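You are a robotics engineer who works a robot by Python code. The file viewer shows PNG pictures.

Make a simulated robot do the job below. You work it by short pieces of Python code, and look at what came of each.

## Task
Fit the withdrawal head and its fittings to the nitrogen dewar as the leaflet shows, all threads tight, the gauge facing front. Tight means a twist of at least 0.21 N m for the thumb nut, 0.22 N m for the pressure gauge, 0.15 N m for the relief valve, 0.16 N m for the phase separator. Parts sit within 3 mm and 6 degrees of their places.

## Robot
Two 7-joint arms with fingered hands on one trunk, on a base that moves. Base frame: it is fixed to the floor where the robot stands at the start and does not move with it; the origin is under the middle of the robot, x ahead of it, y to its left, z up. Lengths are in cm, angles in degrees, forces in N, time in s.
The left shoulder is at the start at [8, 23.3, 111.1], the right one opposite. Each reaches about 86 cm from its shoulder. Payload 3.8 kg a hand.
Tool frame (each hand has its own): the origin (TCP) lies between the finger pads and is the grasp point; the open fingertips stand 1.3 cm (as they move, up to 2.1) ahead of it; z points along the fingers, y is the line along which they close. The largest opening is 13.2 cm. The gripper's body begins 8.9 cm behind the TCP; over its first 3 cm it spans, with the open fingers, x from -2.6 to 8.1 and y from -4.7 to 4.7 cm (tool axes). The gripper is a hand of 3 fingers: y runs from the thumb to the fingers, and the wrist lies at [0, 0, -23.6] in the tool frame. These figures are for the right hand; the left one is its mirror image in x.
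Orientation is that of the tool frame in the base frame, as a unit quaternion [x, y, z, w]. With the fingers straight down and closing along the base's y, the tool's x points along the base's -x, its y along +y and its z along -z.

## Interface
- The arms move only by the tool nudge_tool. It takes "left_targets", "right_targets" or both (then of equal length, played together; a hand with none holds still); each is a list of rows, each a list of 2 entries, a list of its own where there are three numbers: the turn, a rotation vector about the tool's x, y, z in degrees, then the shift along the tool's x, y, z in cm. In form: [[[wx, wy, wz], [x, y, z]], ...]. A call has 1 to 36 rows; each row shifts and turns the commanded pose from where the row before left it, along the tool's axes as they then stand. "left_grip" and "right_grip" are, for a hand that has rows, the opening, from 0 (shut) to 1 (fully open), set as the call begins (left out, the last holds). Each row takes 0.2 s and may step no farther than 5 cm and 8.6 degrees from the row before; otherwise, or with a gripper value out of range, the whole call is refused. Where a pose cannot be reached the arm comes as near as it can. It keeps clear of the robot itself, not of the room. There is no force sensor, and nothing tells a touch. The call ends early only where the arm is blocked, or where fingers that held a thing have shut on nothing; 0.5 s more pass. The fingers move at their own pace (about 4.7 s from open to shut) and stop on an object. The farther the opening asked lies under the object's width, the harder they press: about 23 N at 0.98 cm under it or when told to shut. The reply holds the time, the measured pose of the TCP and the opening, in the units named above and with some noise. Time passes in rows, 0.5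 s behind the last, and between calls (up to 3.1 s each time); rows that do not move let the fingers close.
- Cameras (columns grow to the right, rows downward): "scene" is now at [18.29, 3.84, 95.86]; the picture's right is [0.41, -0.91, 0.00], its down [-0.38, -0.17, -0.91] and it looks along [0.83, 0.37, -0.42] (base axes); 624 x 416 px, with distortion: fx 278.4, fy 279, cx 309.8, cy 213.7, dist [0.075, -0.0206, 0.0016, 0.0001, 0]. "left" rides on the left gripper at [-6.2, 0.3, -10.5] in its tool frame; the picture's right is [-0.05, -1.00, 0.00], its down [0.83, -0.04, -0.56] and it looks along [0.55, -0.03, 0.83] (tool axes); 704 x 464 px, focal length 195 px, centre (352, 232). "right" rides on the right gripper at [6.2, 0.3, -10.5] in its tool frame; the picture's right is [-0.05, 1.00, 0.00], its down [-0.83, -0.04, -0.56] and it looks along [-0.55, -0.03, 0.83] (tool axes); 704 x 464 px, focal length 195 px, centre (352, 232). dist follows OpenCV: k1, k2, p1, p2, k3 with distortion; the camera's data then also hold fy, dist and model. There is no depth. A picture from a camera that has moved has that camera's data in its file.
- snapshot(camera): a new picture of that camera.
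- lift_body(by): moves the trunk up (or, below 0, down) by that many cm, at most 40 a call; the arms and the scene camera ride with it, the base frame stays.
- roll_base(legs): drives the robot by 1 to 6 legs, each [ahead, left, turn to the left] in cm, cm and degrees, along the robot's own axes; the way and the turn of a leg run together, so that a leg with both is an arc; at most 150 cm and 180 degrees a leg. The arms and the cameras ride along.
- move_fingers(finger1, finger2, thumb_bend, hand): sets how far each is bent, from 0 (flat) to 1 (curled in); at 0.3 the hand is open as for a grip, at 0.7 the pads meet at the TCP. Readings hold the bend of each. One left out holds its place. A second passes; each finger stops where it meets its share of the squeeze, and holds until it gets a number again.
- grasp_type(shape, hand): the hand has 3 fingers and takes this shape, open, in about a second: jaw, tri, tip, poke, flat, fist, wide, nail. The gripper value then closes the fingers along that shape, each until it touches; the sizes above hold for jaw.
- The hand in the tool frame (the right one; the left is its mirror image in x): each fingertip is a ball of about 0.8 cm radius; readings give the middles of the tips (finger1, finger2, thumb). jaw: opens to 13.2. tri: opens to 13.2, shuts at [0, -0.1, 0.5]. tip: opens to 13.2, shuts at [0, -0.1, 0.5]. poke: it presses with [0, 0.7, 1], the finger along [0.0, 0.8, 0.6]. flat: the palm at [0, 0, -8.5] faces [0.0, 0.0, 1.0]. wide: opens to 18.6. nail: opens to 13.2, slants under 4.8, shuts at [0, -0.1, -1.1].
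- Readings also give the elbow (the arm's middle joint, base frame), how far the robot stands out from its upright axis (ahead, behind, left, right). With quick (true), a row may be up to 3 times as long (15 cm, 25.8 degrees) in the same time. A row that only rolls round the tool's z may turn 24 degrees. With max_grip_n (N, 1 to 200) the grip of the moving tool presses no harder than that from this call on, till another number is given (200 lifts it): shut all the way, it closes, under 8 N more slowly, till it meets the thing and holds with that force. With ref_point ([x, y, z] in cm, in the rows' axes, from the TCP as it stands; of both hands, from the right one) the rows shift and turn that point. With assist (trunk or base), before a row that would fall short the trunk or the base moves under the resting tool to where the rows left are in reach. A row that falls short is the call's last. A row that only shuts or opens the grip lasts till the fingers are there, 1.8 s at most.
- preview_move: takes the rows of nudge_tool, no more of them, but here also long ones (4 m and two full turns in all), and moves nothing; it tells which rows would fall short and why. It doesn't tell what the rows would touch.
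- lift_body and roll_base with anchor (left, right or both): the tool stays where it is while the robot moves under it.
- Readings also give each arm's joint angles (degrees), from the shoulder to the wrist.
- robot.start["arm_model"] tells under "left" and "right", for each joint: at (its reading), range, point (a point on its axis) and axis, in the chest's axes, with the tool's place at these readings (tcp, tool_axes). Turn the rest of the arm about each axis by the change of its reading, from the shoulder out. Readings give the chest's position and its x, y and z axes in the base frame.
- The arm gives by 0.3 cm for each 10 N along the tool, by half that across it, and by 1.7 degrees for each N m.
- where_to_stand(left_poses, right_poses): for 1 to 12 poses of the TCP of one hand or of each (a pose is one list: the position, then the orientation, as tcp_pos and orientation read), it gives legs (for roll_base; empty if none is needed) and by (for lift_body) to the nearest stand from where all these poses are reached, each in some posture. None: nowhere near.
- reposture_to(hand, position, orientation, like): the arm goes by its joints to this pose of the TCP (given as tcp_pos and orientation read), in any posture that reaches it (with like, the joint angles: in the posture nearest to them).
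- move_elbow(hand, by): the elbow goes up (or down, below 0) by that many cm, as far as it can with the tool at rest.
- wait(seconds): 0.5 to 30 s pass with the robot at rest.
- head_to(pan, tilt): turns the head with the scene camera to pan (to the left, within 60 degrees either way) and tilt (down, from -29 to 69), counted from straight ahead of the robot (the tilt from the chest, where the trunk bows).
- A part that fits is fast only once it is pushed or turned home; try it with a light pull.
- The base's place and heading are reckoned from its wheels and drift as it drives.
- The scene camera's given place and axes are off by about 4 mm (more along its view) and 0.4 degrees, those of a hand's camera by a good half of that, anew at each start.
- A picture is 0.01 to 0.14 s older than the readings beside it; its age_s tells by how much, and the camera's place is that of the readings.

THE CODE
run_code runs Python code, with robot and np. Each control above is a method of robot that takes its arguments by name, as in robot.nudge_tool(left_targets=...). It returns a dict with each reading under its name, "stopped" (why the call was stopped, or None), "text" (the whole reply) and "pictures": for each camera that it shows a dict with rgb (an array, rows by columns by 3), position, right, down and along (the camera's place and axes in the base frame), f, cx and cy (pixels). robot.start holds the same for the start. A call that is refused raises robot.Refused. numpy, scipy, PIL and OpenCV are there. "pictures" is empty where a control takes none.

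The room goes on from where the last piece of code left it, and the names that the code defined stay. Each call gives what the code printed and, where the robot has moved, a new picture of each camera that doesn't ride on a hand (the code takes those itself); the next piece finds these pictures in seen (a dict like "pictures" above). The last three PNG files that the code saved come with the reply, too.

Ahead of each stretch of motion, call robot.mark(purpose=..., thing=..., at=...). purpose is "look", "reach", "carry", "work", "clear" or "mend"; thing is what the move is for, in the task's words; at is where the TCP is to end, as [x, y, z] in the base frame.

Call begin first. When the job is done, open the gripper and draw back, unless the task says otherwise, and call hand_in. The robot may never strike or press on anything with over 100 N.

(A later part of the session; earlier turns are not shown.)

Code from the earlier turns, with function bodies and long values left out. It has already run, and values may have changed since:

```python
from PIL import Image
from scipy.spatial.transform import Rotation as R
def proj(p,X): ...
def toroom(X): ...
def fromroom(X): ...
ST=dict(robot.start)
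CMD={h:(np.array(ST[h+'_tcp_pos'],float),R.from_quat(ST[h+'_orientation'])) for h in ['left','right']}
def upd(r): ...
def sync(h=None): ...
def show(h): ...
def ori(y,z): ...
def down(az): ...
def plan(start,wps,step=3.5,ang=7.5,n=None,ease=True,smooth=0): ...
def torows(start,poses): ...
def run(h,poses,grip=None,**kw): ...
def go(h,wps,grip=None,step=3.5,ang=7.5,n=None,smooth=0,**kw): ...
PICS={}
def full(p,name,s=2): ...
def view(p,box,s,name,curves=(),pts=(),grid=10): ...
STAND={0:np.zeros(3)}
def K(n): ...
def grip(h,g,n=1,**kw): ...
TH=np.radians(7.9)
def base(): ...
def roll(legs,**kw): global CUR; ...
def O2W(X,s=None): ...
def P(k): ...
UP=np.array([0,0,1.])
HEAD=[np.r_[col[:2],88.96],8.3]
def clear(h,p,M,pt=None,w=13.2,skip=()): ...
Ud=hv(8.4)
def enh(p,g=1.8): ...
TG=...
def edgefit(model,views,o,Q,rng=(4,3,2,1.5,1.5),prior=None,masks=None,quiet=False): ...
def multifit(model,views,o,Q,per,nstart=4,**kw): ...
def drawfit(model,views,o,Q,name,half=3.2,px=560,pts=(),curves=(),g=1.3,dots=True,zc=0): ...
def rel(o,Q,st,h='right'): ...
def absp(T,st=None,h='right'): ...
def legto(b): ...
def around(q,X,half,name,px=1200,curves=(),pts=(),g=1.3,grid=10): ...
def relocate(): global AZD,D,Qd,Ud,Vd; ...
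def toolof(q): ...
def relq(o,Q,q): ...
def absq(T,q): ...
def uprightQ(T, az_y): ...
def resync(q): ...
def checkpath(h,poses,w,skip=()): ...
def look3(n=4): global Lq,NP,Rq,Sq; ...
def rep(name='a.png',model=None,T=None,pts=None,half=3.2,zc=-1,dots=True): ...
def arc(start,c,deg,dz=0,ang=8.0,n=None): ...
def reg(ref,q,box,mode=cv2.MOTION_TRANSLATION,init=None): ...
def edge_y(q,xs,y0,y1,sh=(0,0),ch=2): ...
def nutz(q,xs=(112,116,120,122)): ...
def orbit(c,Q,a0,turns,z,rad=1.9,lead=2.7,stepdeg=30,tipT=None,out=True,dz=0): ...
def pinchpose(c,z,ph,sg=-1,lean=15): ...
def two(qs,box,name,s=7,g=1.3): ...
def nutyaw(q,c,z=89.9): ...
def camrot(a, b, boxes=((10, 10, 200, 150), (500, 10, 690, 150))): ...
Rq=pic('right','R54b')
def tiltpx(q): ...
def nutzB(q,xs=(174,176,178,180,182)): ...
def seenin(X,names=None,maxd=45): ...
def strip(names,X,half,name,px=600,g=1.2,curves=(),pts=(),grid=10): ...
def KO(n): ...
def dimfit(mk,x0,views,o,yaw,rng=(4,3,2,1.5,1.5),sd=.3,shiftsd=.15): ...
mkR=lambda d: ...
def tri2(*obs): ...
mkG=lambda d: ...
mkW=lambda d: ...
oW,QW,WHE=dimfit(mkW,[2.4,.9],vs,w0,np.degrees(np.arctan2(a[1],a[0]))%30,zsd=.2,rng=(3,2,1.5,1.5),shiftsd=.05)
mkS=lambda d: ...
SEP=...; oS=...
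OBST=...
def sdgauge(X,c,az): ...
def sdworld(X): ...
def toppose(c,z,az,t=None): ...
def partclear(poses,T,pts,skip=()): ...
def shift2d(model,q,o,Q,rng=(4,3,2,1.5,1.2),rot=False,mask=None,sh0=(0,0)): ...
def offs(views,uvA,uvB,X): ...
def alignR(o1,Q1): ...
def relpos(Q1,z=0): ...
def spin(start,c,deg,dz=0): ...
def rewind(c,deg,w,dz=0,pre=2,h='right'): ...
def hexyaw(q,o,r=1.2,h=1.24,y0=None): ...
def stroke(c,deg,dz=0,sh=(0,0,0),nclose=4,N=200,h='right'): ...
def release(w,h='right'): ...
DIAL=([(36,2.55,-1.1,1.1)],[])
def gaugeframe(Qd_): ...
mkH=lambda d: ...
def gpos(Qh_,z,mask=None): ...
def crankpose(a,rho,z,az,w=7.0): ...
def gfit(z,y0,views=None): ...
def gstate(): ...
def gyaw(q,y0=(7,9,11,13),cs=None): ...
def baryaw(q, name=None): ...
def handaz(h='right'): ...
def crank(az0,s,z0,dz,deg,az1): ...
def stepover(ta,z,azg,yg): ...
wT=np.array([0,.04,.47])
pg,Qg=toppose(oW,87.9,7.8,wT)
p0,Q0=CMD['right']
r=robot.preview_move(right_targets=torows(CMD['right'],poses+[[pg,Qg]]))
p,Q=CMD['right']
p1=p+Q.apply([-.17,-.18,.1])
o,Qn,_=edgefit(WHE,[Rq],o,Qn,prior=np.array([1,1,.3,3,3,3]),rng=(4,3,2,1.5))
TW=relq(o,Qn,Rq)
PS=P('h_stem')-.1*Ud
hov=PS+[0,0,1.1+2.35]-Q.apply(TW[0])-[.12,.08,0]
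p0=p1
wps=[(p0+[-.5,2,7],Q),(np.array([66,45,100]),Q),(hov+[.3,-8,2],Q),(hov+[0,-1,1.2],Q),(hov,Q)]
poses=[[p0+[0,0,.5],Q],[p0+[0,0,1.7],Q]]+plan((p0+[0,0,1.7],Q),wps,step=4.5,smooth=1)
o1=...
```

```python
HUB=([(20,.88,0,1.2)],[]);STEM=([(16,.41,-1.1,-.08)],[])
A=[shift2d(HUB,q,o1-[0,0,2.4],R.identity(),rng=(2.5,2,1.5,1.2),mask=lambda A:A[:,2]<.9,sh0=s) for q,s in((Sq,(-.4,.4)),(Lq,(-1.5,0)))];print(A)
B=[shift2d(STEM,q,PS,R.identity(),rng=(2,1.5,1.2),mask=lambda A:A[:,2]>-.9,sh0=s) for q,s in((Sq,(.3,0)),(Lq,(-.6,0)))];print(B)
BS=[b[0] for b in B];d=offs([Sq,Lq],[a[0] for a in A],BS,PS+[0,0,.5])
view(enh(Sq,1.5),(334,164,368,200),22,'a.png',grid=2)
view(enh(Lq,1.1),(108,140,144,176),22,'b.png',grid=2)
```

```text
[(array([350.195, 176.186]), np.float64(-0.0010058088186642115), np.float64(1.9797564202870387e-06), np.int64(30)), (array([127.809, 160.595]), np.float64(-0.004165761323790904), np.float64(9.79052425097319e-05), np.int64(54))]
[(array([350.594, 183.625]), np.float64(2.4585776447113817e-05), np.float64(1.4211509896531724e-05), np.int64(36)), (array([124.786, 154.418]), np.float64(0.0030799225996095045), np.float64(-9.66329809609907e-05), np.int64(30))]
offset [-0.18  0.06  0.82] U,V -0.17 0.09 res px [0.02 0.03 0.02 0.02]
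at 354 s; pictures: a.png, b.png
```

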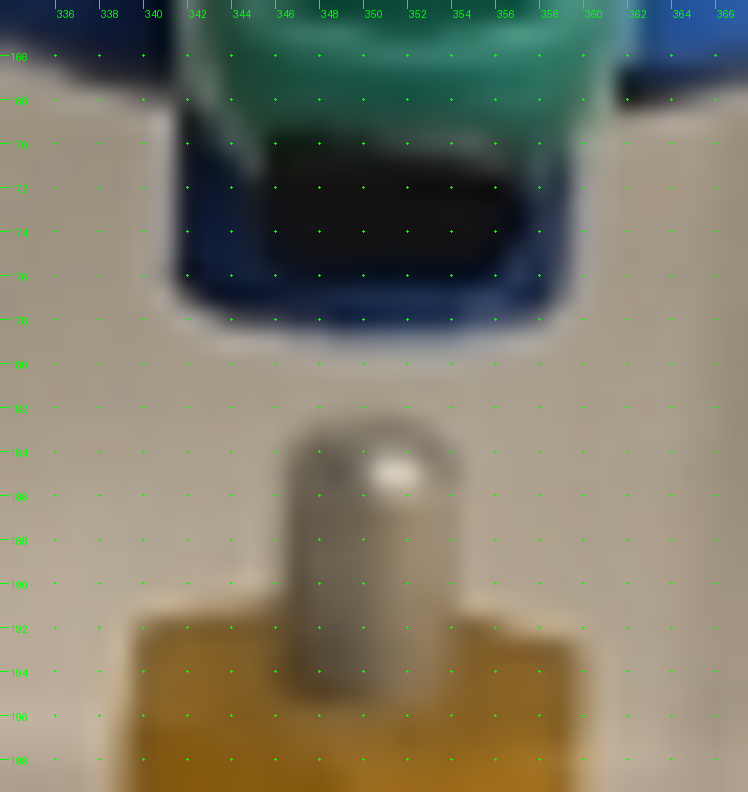

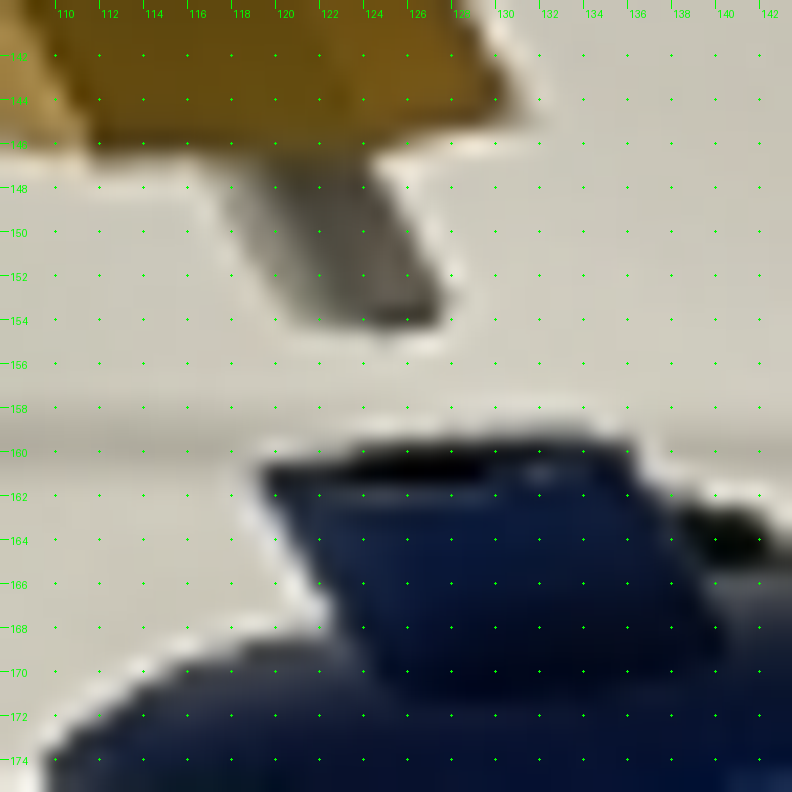

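```python
def wpos(z):
    sh=[reg(PICS['S123'],Sq,(330,206,392,245)),reg(PICS['L123'],Lq,(60,100,135,140))];B0=[b+s for b,s in zip(BS,sh)]
    A=[shift2d(HUB,q,PS+[0,0,z],R.identity(),rng=(2.5,2,1.5,1.2),mask=lambda A:A[:,2]<.9,sh0=b-proj(q,PS)[0]) for q,b in zip((Sq,Lq),B0)];print([(a[0].round(2),int(a[3])) for a in A])
    return offs([Sq,Lq],[a[0] for a in A],B0,PS)
def wview():
    a=view(enh(Sq,1.5),(320,150,384,214),13,'a.png',grid=4);b=view(enh(Lq,1.1),(98,124,162,188),13,'a.png',grid=4);im=Image.new('RGB',(a.width*2,a.height));im.paste(a,(0,0));im.paste(b,(a.width,0));im.save('a.png')
p,Q=CMD['right'];p1=p+[.12,-.03,0]
run('right',[[p1-[0,0,.3],Q],[p1-[0,0,.6],Q]]);show('right');look3();d=wpos(.2);wview()
```

```text
t=354.2 right pos [ 62.88  84.59 100.87] y [ 0.991  0.134 -0.   ] z [ 0.    -0.003 -1.   ] w 4.37 q [92.8, 51.9, -69.8, 99.0, 96.0, -92.5, 88.7] elb [63.07, 54.61, 122.53]
   tips [[1.2, 2.94, 0.53], [-1.23, 3.03, 0.48], [0.03, -3.02, 0.36]] bend [0.56, 0.57, 0.57] err [ 0.15  0.19 -0.09] [-0.16 -0.01 -0.1 ]
pic 124 tool [ 62.93  84.45 101.02] err [0.2  0.05 0.05] [-0.1  -0.02 -0.02]
[(array([350.76, 180.85]), 24), (array([125.79, 156.39]), 56)]
offset [0.01 0.03 0.25] U,V 0.02 0.02 res px [0.18 0.32 0.24 0.26]
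at 354 s; pictures: scene, a.png
```

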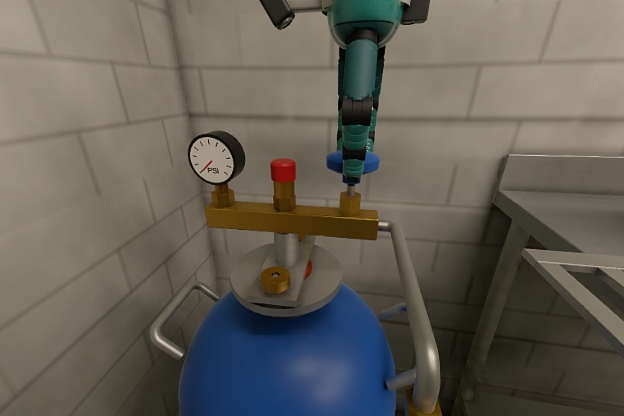

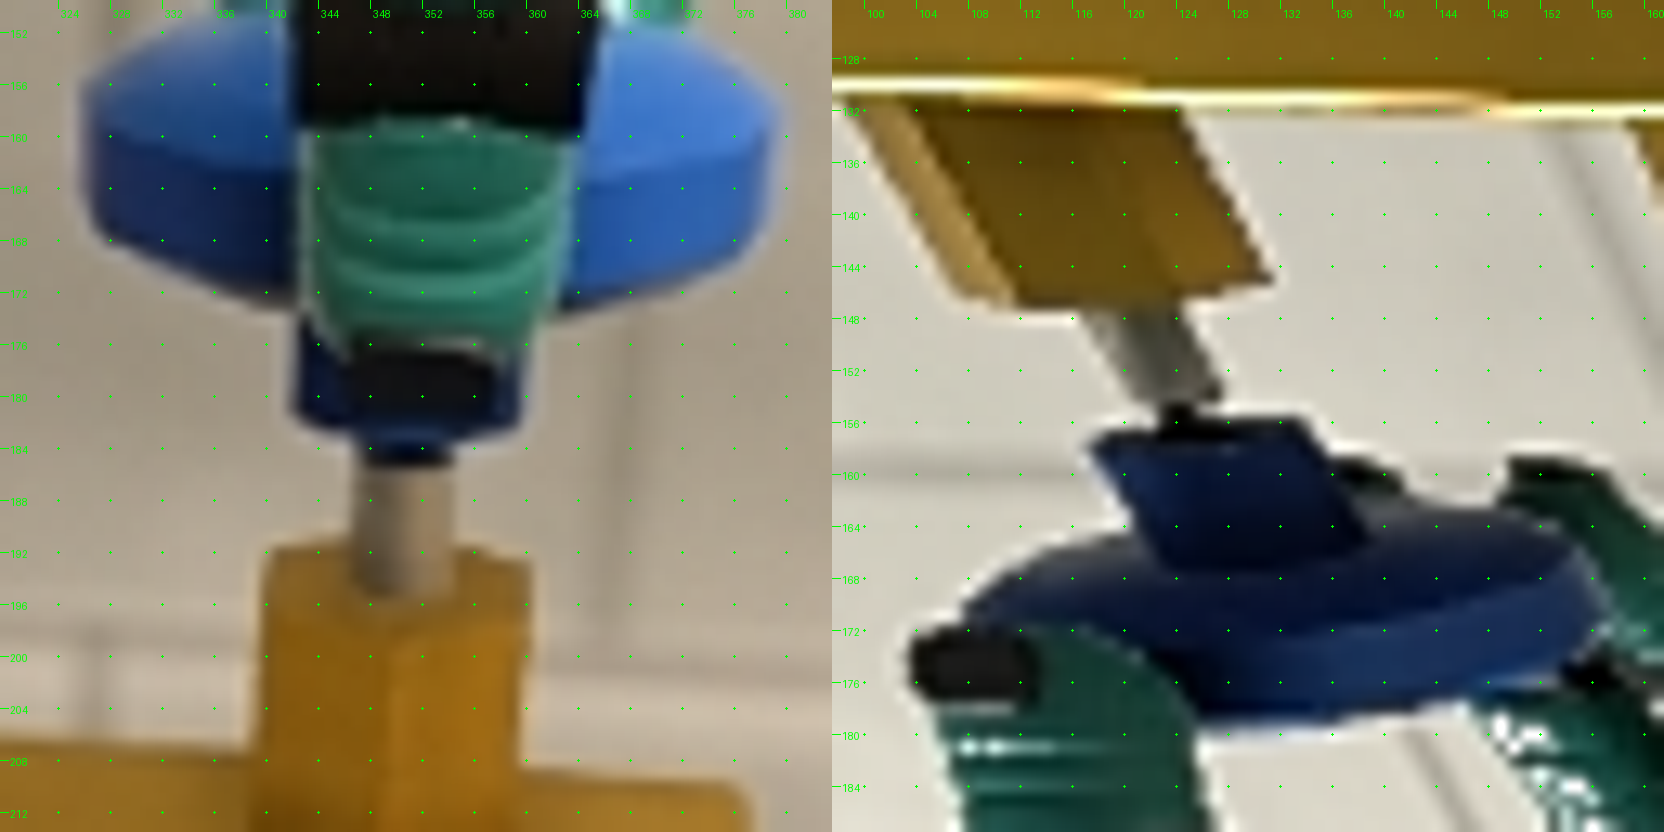

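```python
p,Q=CMD['right'];robot.mark(purpose='work',thing='handwheel',at=[float(v) for v in p-[0,0,1.45]])
run('right',[[p-[0,0,z],Q] for z in(.25,.55,.85,1.15,1.45)],grip=0,max_grip_n=200);show('right');look3();d=wpos(-1.0);wview()
o,Qn,_=edgefit(WHE,[Rq],*absq(TW,Rq),prior=np.array([1,1,.3,3,3,3]),rng=(4,3,2,1.5));print(relq(o,Qn,Rq)[0],tiltpx(Sq))
```

```text
t=355.6 right pos [62.78 84.51 99.58] y [0.991 0.134 0.001] z [ 0.002 -0.001 -1.   ] w 4.35 q [91.4, 51.5, -70.4, 99.3, 94.6, -91.3, 88.8] elb [63.1, 54.66, 122.47]
   tips [[1.2, 2.94, 0.53], [-1.26, 2.88, 0.49], [0.03, -3.02, 0.36]] bend [0.57, 0.57, 0.57] err [0.05 0.11 0.07] [-0.08 -0.09 -0.1 ]
pic 125 tool [62.82 84.54 99.61] err [0.09 0.14 0.1 ] [-0.12 -0.11  0.05]
[(array([349.14, 195.56]), 25), (array([121.01, 147.55]), 54)]
offset [-0.16  0.1  -1.11] U,V -0.14 0.13 res px [-0.51 -0.87 -0.67 -0.7 ]
fit [62.89 84.64 99.7 ] axis tilt deg [0.3 0.7] yaw 7.4 inl 81 / 92 shift [] sd [0.01 0.01 0.03 0.42 0.54 0.78]
[ 0.084  0.082 -0.091] [-2.8  0.5]
at 360 s; pictures: scene, a.png
```

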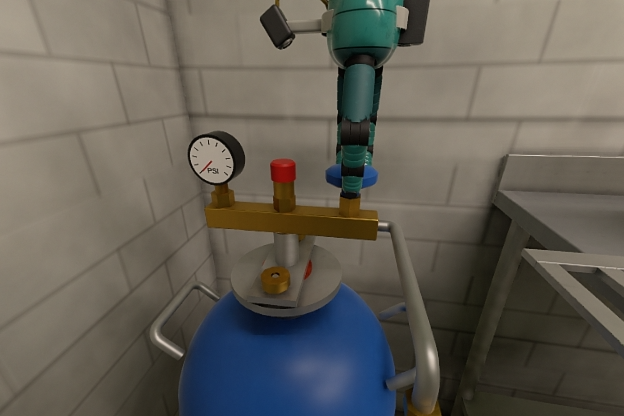

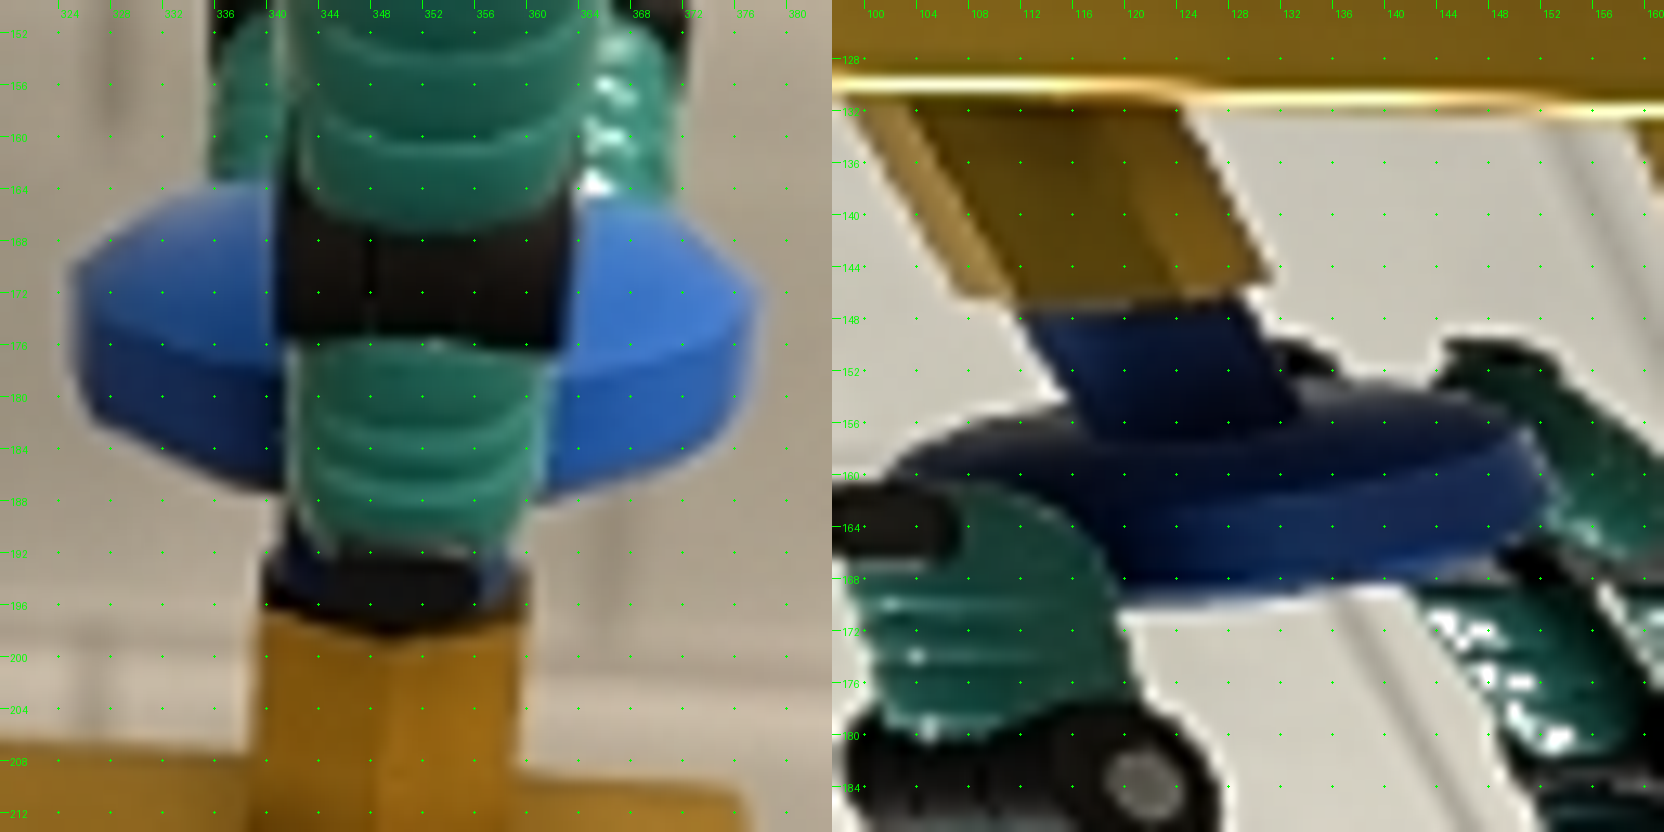

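```python
def wtop(q): return round(edge_y(q,(124,128,132,136),164,175,ch=0)-reg(PICS['L123'],q,(60,100,135,140))[1],2)
print(wtop(Lq));p,Q=CMD['right']
run('right',[[p-[0,0,z],Q] for z in(.2,.45)]);show('right');look3();print(wtop(Lq),tiltpx(Sq));wview()
o,Qn,_=edgefit(WHE,[Rq],*absq(TW,Rq),prior=np.array([1,1,.3,3,3,3]),rng=(4,3,2,1.5));print(relq(o,Qn,Rq)[0])
```

```text
169.16
t=364.0 right pos [62.88 84.46 99.49] y [0.991 0.134 0.006] z [ 0.006  0.    -1.   ] w 4.35 q [91.3, 51.5, -70.5, 99.5, 94.3, -91.2, 89.0] elb [63.19, 54.76, 122.34]
   tips [[1.2, 2.94, 0.53], [-1.26, 2.88, 0.49], [0.03, -3.02, 0.36]] bend [0.57, 0.57, 0.57] err [0.15 0.06 0.43] [ 0.02 -0.32 -0.1 ]
pic 126 tool [62.96 84.51 99.38] err [0.24 0.11 0.32] [ 0.   -0.4  -0.04]
168.66 [-3.8  0.3]
fit [63.04 84.58 99.51] axis tilt deg [-0.2 -0. ] yaw 7.0 inl 82 / 92 shift [] sd [0.01 0.01 0.03 0.4  0.45 0.73]
[ 0.065  0.089 -0.128]
at 364 s; pictures: scene, a.png
```

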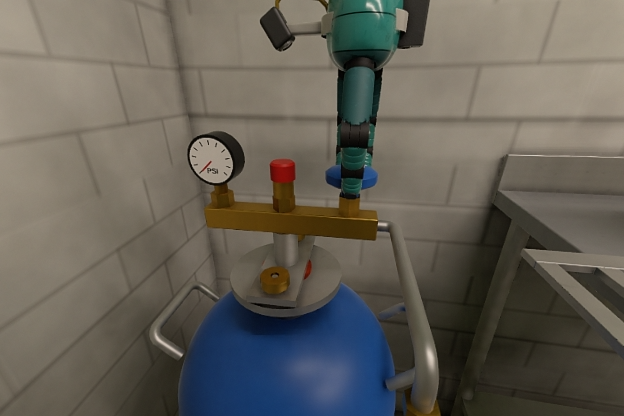

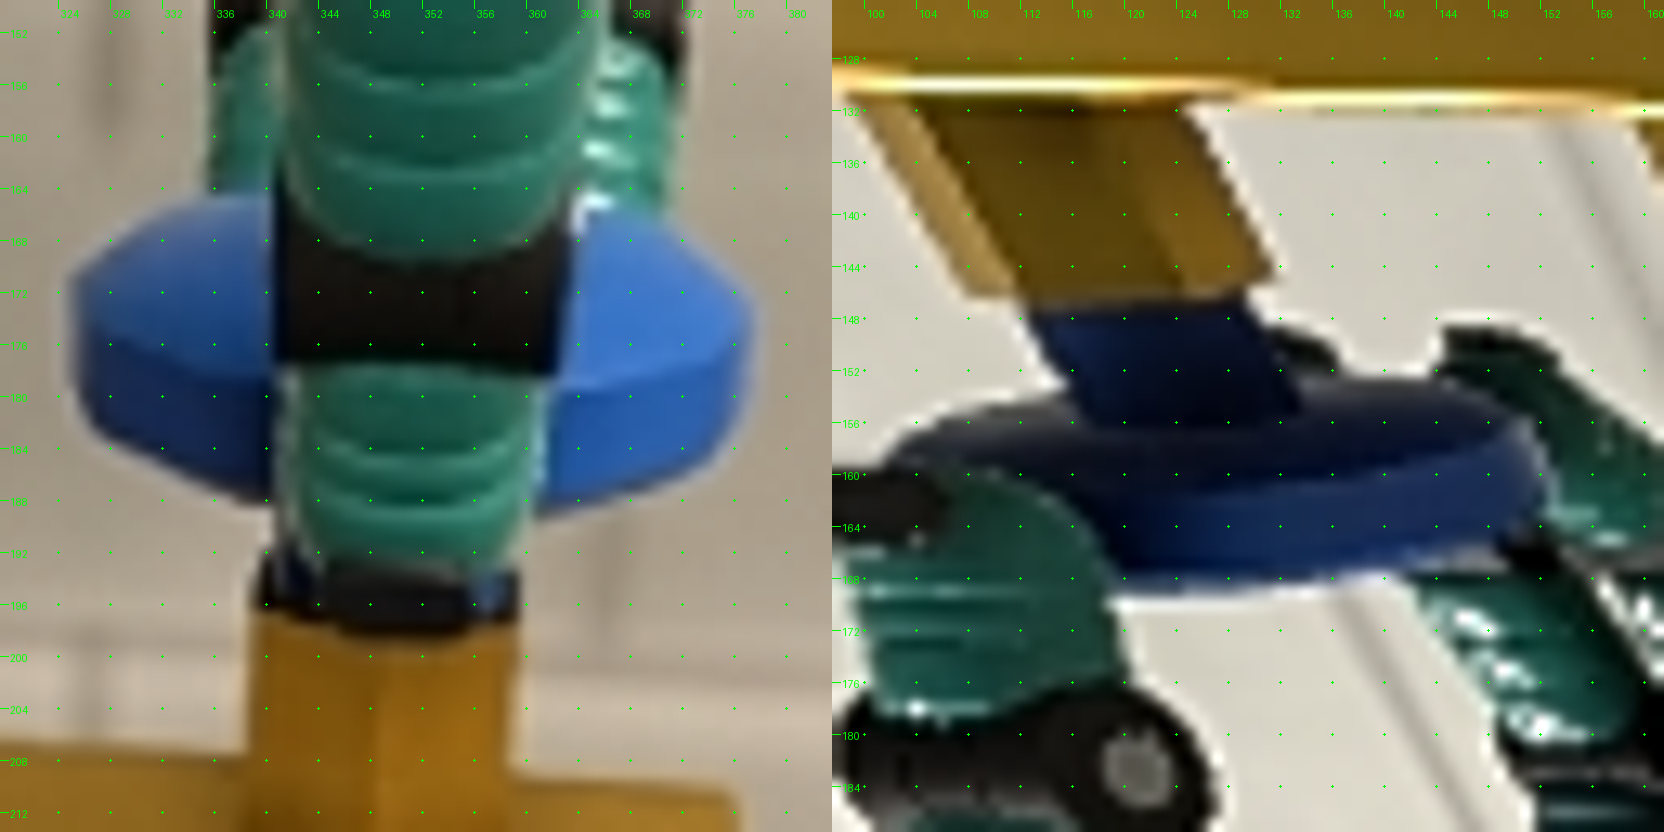

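```python
p,Q=CMD['right']
run('right',[[p-[0,0,.2],Q]]);show('right');look3();print(wtop(Lq),tiltpx(Sq))
run('right',[[p+[0,0,z],Q] for z in(.15,.45,.68)]);show('right');look3();print(wtop(Lq),tiltpx(Sq));wview()
```

```text
t=364.4 right pos [62.89 84.47 99.46] y [0.991 0.134 0.004] z [ 0.004  0.002 -1.   ] w 4.38 q [91.2, 51.5, -70.5, 99.4, 94.2, -91.1, 88.9] elb [63.19, 54.76, 122.34]
   tips [[1.2, 2.94, 0.53], [-1.26, 2.88, 0.49], [0.03, -3.02, 0.36]] bend [0.57, 0.57, 0.57] err [0.16 0.07 0.6 ] [ 0.1  -0.24 -0.1 ]
pic 127 tool [62.98 84.51 99.36] err [0.25 0.11 0.49] [ 0.03 -0.41 -0.04]
168.58 [-3.8 -0.1]
t=365.4 right pos [62.85 84.45 99.51] y [0.991 0.134 0.003] z [ 0.003 -0.003 -1.   ] w 4.38 q [91.4, 51.5, -70.3, 99.4, 94.6, -91.5, 88.9] elb [63.19, 54.76, 122.34]
   tips [[1.2, 2.94, 0.53], [-1.26, 2.88, 0.49], [0.03, -3.02, 0.36]] bend [0.57, 0.57, 0.57] err [ 0.12  0.05 -0.23] [-0.15 -0.17 -0.1 ]
pic 128 tool [62.95 84.61 99.52] err [ 0.22  0.21 -0.22] [-0.2  -0.22  0.1 ]
168.51 [-2.7  0.2]
at 365 s; pictures: scene, a.png
```

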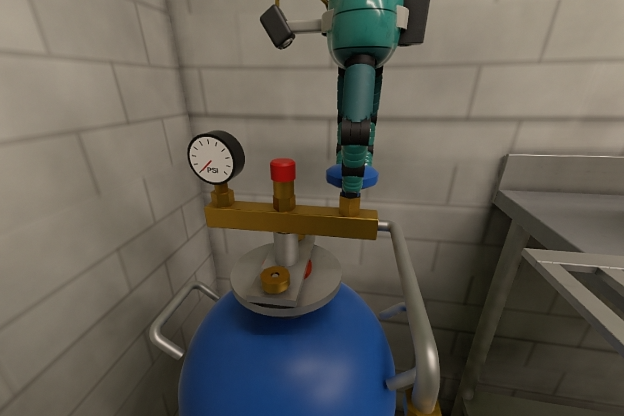

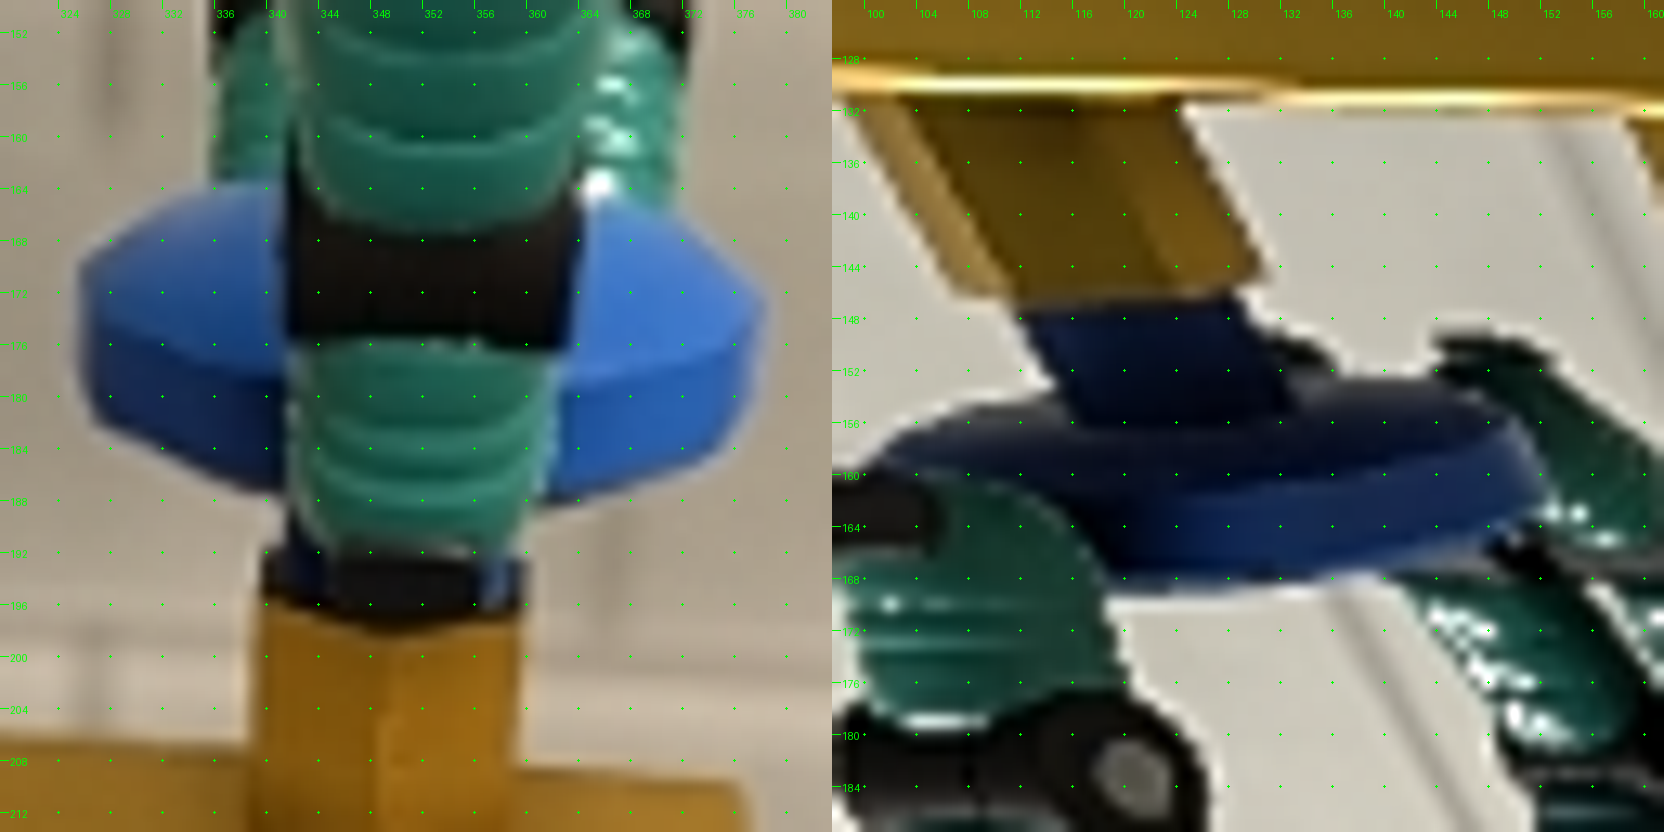

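```python
p,Q=CMD['right']
run('right',[[p+[0,0,.12],Q]]);show('right');look3();print(wtop(Lq),tiltpx(Sq))
SP=HEAD[0]+R.from_euler('z',7.8,degrees=True).apply([-16.03,-11.89,.61]);print(SP,toroom(O2W(SP)))
print([x for x in seenin(SP+[0,0,1],maxd=30) if x[0][0]!='S' and int(''.join(c for c in x[0] if c.isdigit()))>32])
print(K('S129')['position'],ST['chest position'],ST['stands out'],ST['left_elbow'],ST['right_elbow'])
print(robot.start['arm_model'])
full(Rq,'a.png')
```

```text
t=365.8 right pos [62.85 84.46 99.54] y [0.991 0.134 0.001] z [ 0.002 -0.004 -1.   ] w 4.38 q [91.4, 51.5, -70.3, 99.4, 94.6, -91.6, 88.9] elb [63.5, 54.75, 122.02]
   tips [[1.2, 2.94, 0.53], [-1.26, 2.88, 0.49], [0.03, -3.02, 0.36]] bend [0.57, 0.57, 0.57] err [ 0.12  0.06 -0.32] [-0.24 -0.1  -0.1 ]
pic 129 tool [62.95 84.62 99.55] err [ 0.22  0.22 -0.32] [-0.25 -0.23  0.08]
168.56 [-2.7  0.3]
[47.661 77.523 88.932] [57.38 69.39 88.93]
[('R38', np.float64(17.9), -95, -28), ('R39', np.float64(18.0), -95, -29), ('R44', np.float64(18.5), -95, -26), ('R45', np.float64(18.4), -95, -26), ('R47', np.float64(19.7), -94, -28), ('R48', np.float64(19.7), -94, -28), ('R49', np.float64(19.7), -94, -28), ('R50', np.float64(18.1), -93, -30), ('R87', np.float64(11.0), -116, -46), ('R88', np.float64(11.1), -118, -46), ('R123', np.float64(7.9), -138, -48), ('R124', np.float64(8.0), -139, -47), ('R125', np.float64(8.4), -138, -45), ('R126', np.float64(8.5), -138, -45), ('R127', np.float64(8.5), -138, -45), ('R128', np.float64(8.4), -138, -45), ('R129', np.float64(8.4), -138, -45)]
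[ 36.05   80.57  107.319] [15.86, 71.75, 118.19] [52.5, 28.0, 42.0, 44.6] [-15.57, 95.03, 93.18] [63.5, 54.75, 122.02]
{'left': {'at': [136.11, 86.74, -73.1, 97.23, -61.8, 115.16, -42.32], 'range': [[-66.0, 170.0], [-23.0, 147.0], [-147.0, 147.0], [2.0, 144.0], [-164.0, 164.0], [-115.0, 115.0], [-172.0, 172.0]], 'point': [[2.0, 17.39, 0.0], [3.41, 23.25, 3.35], [5.76, 31.19, 8.36], [12.44, 48.03, 22.14], [16.91, 43.86, 30.02], [24.56, 30.32, 42.97], [26.85, 30.32, 37.97]], 'axis': [[0.0, -0.9553, -0.2955], [-0.7207, -0.2049, 0.6623], [-0.2422, -0.8207, -0.5175], [0.8784, 0.041, -0.4762], [-0.3782, 0.6687, -0.6401], [0.6725, 0.6737, 0.3063], [-0.4149, 0.0005, 0.9099]], 'slides': [False, False, False, False, False, False, False], 'tcp': [34.37, 30.31, 21.47], 'tool_axes': [[-0.9099, -0.0006, -0.4149], [-0.0003, 1.0, -0.0007], [0.4149, -0.0005, -0.9099]]}, 'right': {'at': [112.45, 39.04, -48.19, 99.97, 98.08, -115.17, -2.08], 'range': [[-66.0, 170.0], [-23.0, 147.0], [-147.0, 147.0], [2.0, 144.0], [-164.0, 164.0], [-115.0, 115.0], [-172.0, 172.0]], 'point': [[2.0, -17.39, 0.0], [3.89, -23.46, 2.69], [12.18, -25.88, 7.03], [31.55, -28.96, 18.59], [32.65, -20.63, 23.96], [29.68, -2.32, 32.06], [31.97, -2.32, 27.06]], 'axis': [[0.0, -0.9553, 0.2955], [0.3819, -0.2731, -0.8829], [0.8578, -0.2508, 0.4486], [-0.5139, -0.4155, 0.7505], [-0.1467, 0.9045, 0.4003], [0.909, -0.0363, 0.4152], [0.4155, -0.0002, -0.9096]], 'slides': [False, False, False, False, False, False, False], 'tcp': [39.5, -2.33, 10.56], 'tool_axes': [[-0.9096, 0.0, -0.4155], [0.0, 1.0, -0.0002], [0.4155, -0.0002, -0.9096]]}}
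at 366 s; pictures: scene, a.png
```

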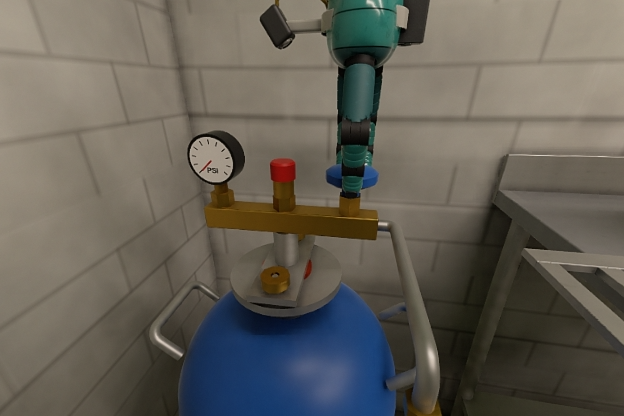

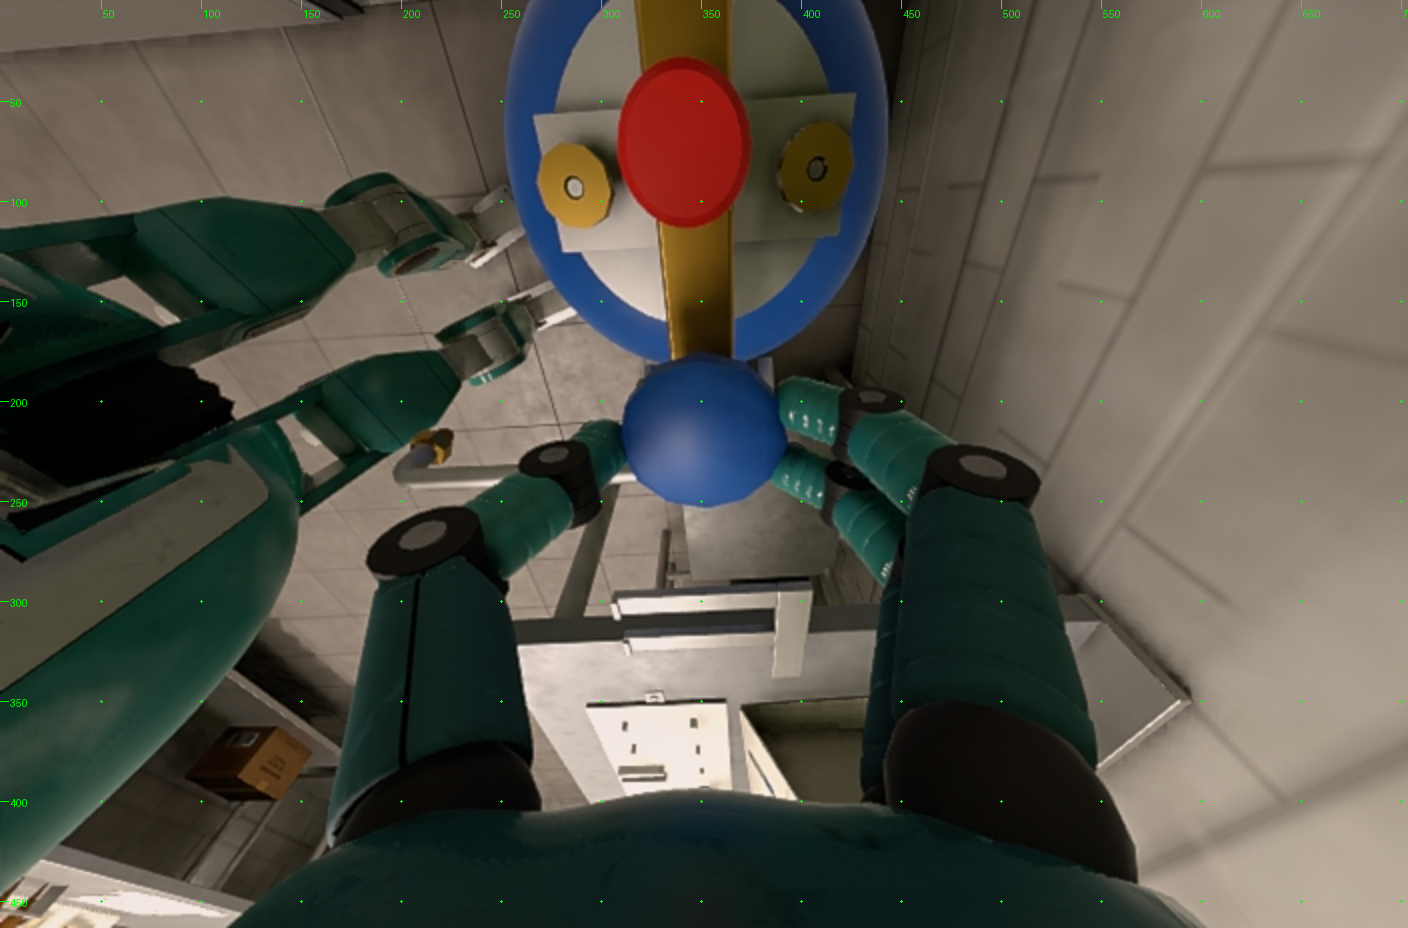

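```python
import inspect
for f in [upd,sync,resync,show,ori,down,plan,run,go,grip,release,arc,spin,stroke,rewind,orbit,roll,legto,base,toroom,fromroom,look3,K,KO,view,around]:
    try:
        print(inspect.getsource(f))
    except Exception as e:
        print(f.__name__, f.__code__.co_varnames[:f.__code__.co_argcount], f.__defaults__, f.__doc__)
show()
```

```text
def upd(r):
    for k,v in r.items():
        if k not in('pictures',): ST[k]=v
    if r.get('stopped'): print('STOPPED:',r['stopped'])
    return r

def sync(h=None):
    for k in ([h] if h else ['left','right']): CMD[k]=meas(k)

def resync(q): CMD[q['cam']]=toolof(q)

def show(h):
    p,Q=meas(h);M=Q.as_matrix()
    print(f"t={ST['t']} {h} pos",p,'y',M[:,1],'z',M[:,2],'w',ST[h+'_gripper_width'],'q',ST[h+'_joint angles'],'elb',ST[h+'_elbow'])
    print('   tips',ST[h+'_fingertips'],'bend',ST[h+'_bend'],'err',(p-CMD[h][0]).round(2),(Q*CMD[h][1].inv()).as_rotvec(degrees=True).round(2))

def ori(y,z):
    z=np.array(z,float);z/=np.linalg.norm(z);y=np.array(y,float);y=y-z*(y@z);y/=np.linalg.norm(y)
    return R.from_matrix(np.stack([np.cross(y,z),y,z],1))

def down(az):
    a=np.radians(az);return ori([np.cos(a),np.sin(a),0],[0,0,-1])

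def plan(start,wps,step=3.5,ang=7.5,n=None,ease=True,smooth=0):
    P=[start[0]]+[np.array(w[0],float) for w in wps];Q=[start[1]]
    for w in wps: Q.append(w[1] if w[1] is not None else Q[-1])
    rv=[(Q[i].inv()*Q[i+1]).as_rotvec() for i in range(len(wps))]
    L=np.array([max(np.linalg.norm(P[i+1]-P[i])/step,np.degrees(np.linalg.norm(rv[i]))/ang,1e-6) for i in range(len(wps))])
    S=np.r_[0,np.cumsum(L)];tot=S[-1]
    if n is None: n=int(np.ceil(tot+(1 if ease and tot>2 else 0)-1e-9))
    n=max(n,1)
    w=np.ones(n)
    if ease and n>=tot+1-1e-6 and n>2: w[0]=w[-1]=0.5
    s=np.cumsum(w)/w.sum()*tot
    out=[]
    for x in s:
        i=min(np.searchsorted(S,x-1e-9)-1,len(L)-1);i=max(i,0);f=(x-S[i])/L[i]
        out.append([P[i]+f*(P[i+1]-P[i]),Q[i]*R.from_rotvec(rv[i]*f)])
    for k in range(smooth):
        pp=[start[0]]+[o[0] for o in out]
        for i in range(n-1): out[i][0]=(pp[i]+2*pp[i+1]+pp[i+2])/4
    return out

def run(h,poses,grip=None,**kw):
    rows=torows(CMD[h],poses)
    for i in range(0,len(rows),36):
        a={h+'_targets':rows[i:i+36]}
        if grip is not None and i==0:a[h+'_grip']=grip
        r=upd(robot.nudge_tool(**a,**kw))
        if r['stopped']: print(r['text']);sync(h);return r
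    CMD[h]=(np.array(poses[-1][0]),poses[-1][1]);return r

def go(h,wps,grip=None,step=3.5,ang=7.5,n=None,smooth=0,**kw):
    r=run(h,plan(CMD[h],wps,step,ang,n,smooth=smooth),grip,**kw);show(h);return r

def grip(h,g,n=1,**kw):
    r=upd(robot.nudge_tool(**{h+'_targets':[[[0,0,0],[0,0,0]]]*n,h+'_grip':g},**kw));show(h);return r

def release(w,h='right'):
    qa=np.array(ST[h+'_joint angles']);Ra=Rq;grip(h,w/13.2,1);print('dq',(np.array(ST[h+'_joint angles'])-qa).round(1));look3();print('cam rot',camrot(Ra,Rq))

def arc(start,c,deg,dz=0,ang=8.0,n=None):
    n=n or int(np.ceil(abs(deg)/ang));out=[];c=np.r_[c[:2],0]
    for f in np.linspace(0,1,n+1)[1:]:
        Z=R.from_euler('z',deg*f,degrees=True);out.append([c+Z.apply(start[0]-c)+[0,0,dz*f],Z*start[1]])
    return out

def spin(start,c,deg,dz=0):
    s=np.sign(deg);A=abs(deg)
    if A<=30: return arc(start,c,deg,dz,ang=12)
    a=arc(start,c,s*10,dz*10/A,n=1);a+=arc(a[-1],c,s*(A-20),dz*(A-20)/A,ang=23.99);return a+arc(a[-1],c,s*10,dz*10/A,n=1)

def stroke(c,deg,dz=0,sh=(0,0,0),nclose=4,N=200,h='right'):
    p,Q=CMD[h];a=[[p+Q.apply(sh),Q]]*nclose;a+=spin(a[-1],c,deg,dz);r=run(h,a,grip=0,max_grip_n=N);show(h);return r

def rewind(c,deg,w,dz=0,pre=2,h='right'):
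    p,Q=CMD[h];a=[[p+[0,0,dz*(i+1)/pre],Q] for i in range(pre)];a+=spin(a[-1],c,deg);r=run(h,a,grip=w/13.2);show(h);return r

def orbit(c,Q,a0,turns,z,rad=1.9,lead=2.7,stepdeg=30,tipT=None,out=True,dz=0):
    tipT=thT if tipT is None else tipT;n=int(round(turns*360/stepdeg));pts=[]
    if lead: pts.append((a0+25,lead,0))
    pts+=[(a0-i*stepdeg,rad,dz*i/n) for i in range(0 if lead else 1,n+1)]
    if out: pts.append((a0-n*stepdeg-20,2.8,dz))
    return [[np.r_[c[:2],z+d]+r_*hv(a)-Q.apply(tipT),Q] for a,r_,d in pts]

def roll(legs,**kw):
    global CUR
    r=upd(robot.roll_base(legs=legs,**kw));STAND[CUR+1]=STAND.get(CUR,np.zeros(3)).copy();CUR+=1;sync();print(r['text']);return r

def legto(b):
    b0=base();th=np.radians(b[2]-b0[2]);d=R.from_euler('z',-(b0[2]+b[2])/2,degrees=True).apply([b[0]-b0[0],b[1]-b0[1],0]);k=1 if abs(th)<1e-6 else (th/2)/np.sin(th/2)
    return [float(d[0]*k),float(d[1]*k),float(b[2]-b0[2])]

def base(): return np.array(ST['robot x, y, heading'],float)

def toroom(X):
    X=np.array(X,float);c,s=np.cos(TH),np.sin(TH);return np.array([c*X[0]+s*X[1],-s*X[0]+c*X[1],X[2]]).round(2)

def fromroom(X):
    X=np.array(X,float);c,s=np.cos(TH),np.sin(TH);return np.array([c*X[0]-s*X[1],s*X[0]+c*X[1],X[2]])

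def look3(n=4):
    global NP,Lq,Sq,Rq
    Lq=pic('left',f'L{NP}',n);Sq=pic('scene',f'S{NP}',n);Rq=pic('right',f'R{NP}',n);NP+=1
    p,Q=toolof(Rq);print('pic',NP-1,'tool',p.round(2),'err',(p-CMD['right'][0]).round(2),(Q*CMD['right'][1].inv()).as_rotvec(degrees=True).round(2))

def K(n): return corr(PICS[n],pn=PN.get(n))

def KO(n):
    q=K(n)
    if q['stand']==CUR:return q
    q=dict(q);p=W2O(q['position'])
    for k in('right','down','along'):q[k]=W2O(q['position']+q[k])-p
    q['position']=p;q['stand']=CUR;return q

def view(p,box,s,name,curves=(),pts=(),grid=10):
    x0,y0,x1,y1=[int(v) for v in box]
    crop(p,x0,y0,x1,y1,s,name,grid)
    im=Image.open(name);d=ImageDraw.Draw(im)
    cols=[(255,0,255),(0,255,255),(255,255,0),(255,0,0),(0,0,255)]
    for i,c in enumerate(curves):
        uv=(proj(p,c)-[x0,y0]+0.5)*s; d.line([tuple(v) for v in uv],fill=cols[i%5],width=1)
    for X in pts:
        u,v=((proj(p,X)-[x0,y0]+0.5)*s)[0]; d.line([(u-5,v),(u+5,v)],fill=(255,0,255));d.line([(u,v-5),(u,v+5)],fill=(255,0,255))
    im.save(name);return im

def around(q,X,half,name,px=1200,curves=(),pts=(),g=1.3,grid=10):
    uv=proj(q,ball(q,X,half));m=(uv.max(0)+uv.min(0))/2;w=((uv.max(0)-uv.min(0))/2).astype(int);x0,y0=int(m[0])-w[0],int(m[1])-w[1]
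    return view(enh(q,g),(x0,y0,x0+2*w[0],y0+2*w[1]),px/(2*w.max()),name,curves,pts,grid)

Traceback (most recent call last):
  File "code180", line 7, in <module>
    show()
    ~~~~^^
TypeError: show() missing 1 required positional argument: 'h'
at 366 s; pictures: none, as the robot has not moved
```

```python
show('right');show('left');print(TG['sep'],OBST,STAND,TH,SEP)
```

```text
t=365.8 right pos [62.85 84.46 99.54] y [0.991 0.134 0.001] z [ 0.002 -0.004 -1.   ] w 4.38 q [91.4, 51.5, -70.3, 99.4, 94.6, -91.6, 88.9] elb [63.5, 54.75, 122.02]
   tips [[1.2, 2.94, 0.53], [-1.26, 2.88, 0.49], [0.03, -3.02, 0.36]] bend [0.57, 0.57, 0.57] err [ 0.12  0.06 -0.32] [-0.24 -0.1  -0.1 ]
t=365.8 left pos [ 35.47 110.32  95.91] y [ 0.277 -0.961  0.003] z [ 0.961  0.277 -0.   ] w 4.81 q [-30.2, 22.6, -5.3, 141.9, 16.6, -10.7, -88.3] elb [-15.57, 95.03, 93.18]
   tips [[-1.25, 3.12, 0.59], [1.15, 3.23, 0.5], [0.07, -3.3, 0.39]] bend [0.56, 0.56, 0.55] err [0.04 0.   0.02] [ 0.1  -0.15 -0.08]
(array([69.328,  9.649, 89.   ]), Rotation.from_matrix(array([[-0.257,  0.866,  0.429],
                            [ 0.446,  0.5  , -0.743],
                            [-0.857,  0.   , -0.514]]))) {'t_sep': <function <lambda> at 0x7f1404171760>, 'relief': <function <lambda> at 0x7f1403fd7d80>, 'gauge': <function <lambda> at 0x7f1403fd6480>} {0: array([0., 0., 0.]), 1: array([-0.38 , -0.429, -0.312]), 2: array([-0.37 , -0.412, -0.321]), 3: array([-0.403, -0.637, -0.496])} 0.13788101090755203 ([(24, np.float64(1.5386870207510213), np.float64(-6.402957069487142), np.float64(-1.4636399413707473)), (6, np.float64(1.4676960387003521), np.float64(-1.4636399413707473), 0)], [])
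at 366 s; pictures: none, as the robot has not moved
```

```python
print([k for k in PICS if not (k[0] in 'LSR' and k[1:].isdigit())])
full(enh(K('S129'),1.2),'a.png',2)
strip(['R47','R48','R50'],SP+[0,0,1],5,'b.png',px=560)
strip(['R120','R121','R52'],oS+[0,0,-3],6,'c.png',px=560)
print(seenin(SP,maxd=40))
```

```text
['R54b']
[('L12', np.float64(6.6), -126, -48), ('S12', np.float64(8.9), 42, -35), ('R12', np.float64(6.7), 86, -58), ('L13', np.float64(9.2), -143, -20), ('S13', np.float64(8.9), 41, -35), ('R13', np.float64(6.7), 86, -58), ('L14', np.float64(9.7), -143, -18), ('S14', np.float64(8.9), 41, -35), ('L15', np.float64(7.9), -143, -29), ('S15', np.float64(8.9), 41, -35), ('S16', np.float64(8.9), 41, -35), ('S17', np.float64(8.9), 41, -35), ('S18', np.float64(8.9), 41, -35), ('S19', np.float64(8.9), 42, -35), ('S20', np.float64(8.9), 42, -35), ('S21', np.float64(8.9), 42, -35), ('S22', np.float64(8.9), 41, -35), ('S23', np.float64(8.9), 41, -35), ('S24', np.float64(8.9), 41, -35), ('S26', np.float64(8.9), 42, -35), ('L27', np.float64(30.6), -48, 0), ('S27', np.float64(8.9), 41, -35), ('R31', np.float64(7.4), 70, -42), ('S31', np.float64(8.9), 41, -35), ('R32', np.float64(13.3), 108, -85), ('R38', np.float64(16.9), -95, -31), ('R39', np.float64(17.0), -95, -31), ('R44', np.float64(17.4), -95, -29), ('R45', np.float64(17.3), -95, -29), ('R47', np.float64(18.5), -94, -31), ('R48', np.float64(18.5), -94, -31), ('R49', np.float64(18.4), -94, -30), ('R50', np.float64(17.0), -93, -33), ('R73', np.float64(7.0), -149, -44), ('R74', np.float64(7.1), -149, -44), ('R75', np.float64(7.3), -148, -43), ('R76', np.float64(6.2), -141, -40), ('R77', np.float64(6.2), -141, -40), ('R78', np.float64(7.3), -149, -42), ('R79', np.float64(6.2), -140, -40), ('R80', np.float64(6.2), -140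, -40), ('R81', np.float64(6.2), -140, -39), ('R83', np.float64(7.8), -121, -43), ('R84', np.float64(6.2), -141, -39), ('R85', np.float64(6.2), -140, -39), ('R87', np.float64(10.5), -116, -47), ('R88', np.float64(10.6), -118, -47), ('R96', np.float64(5.9), -116, -37), ('R97', np.float64(5.9), -116, -37), ('R98', np.float64(7.6), -107, -36), ('R99', np.float64(10.5), -101, -39), ('R101', np.float64(12.3), -109, -44), ('R102', np.float64(6.7), -112, -37), ('R103', np.float64(6.2), -114, -37), ('R104', np.float64(5.9), -116, -36), ('R105', np.float64(5.9), -116, -36), ('R106', np.float64(5.7), -118, -36), ('R109', np.float64(9.3), -108, -42), ('R110', np.float64(11.8), -137, -45), ('R111', np.float64(11.5), -137, -45), ('R113', np.float64(9.6), -108, -42), ('R114', np.float64(9.5), -109, -42), ('R117', np.float64(5.7), -117, -36), ('R118', np.float64(5.7), -118, -36), ('R119', np.float64(5.6), -118, -36), ('R123', np.float64(7.6), -138, -49), ('R124', np.float64(7.8), -139, -49), ('R125', np.float64(8.1), -138, -47), ('R126', np.float64(8.2), -138, -47), ('R127', np.float64(8.2), -138, -46), ('R128', np.float64(8.1), -138, -47), ('R129', np.float64(8.1), -138, -47)]
at 366 s; pictures: a.png, b.png, c.png
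```

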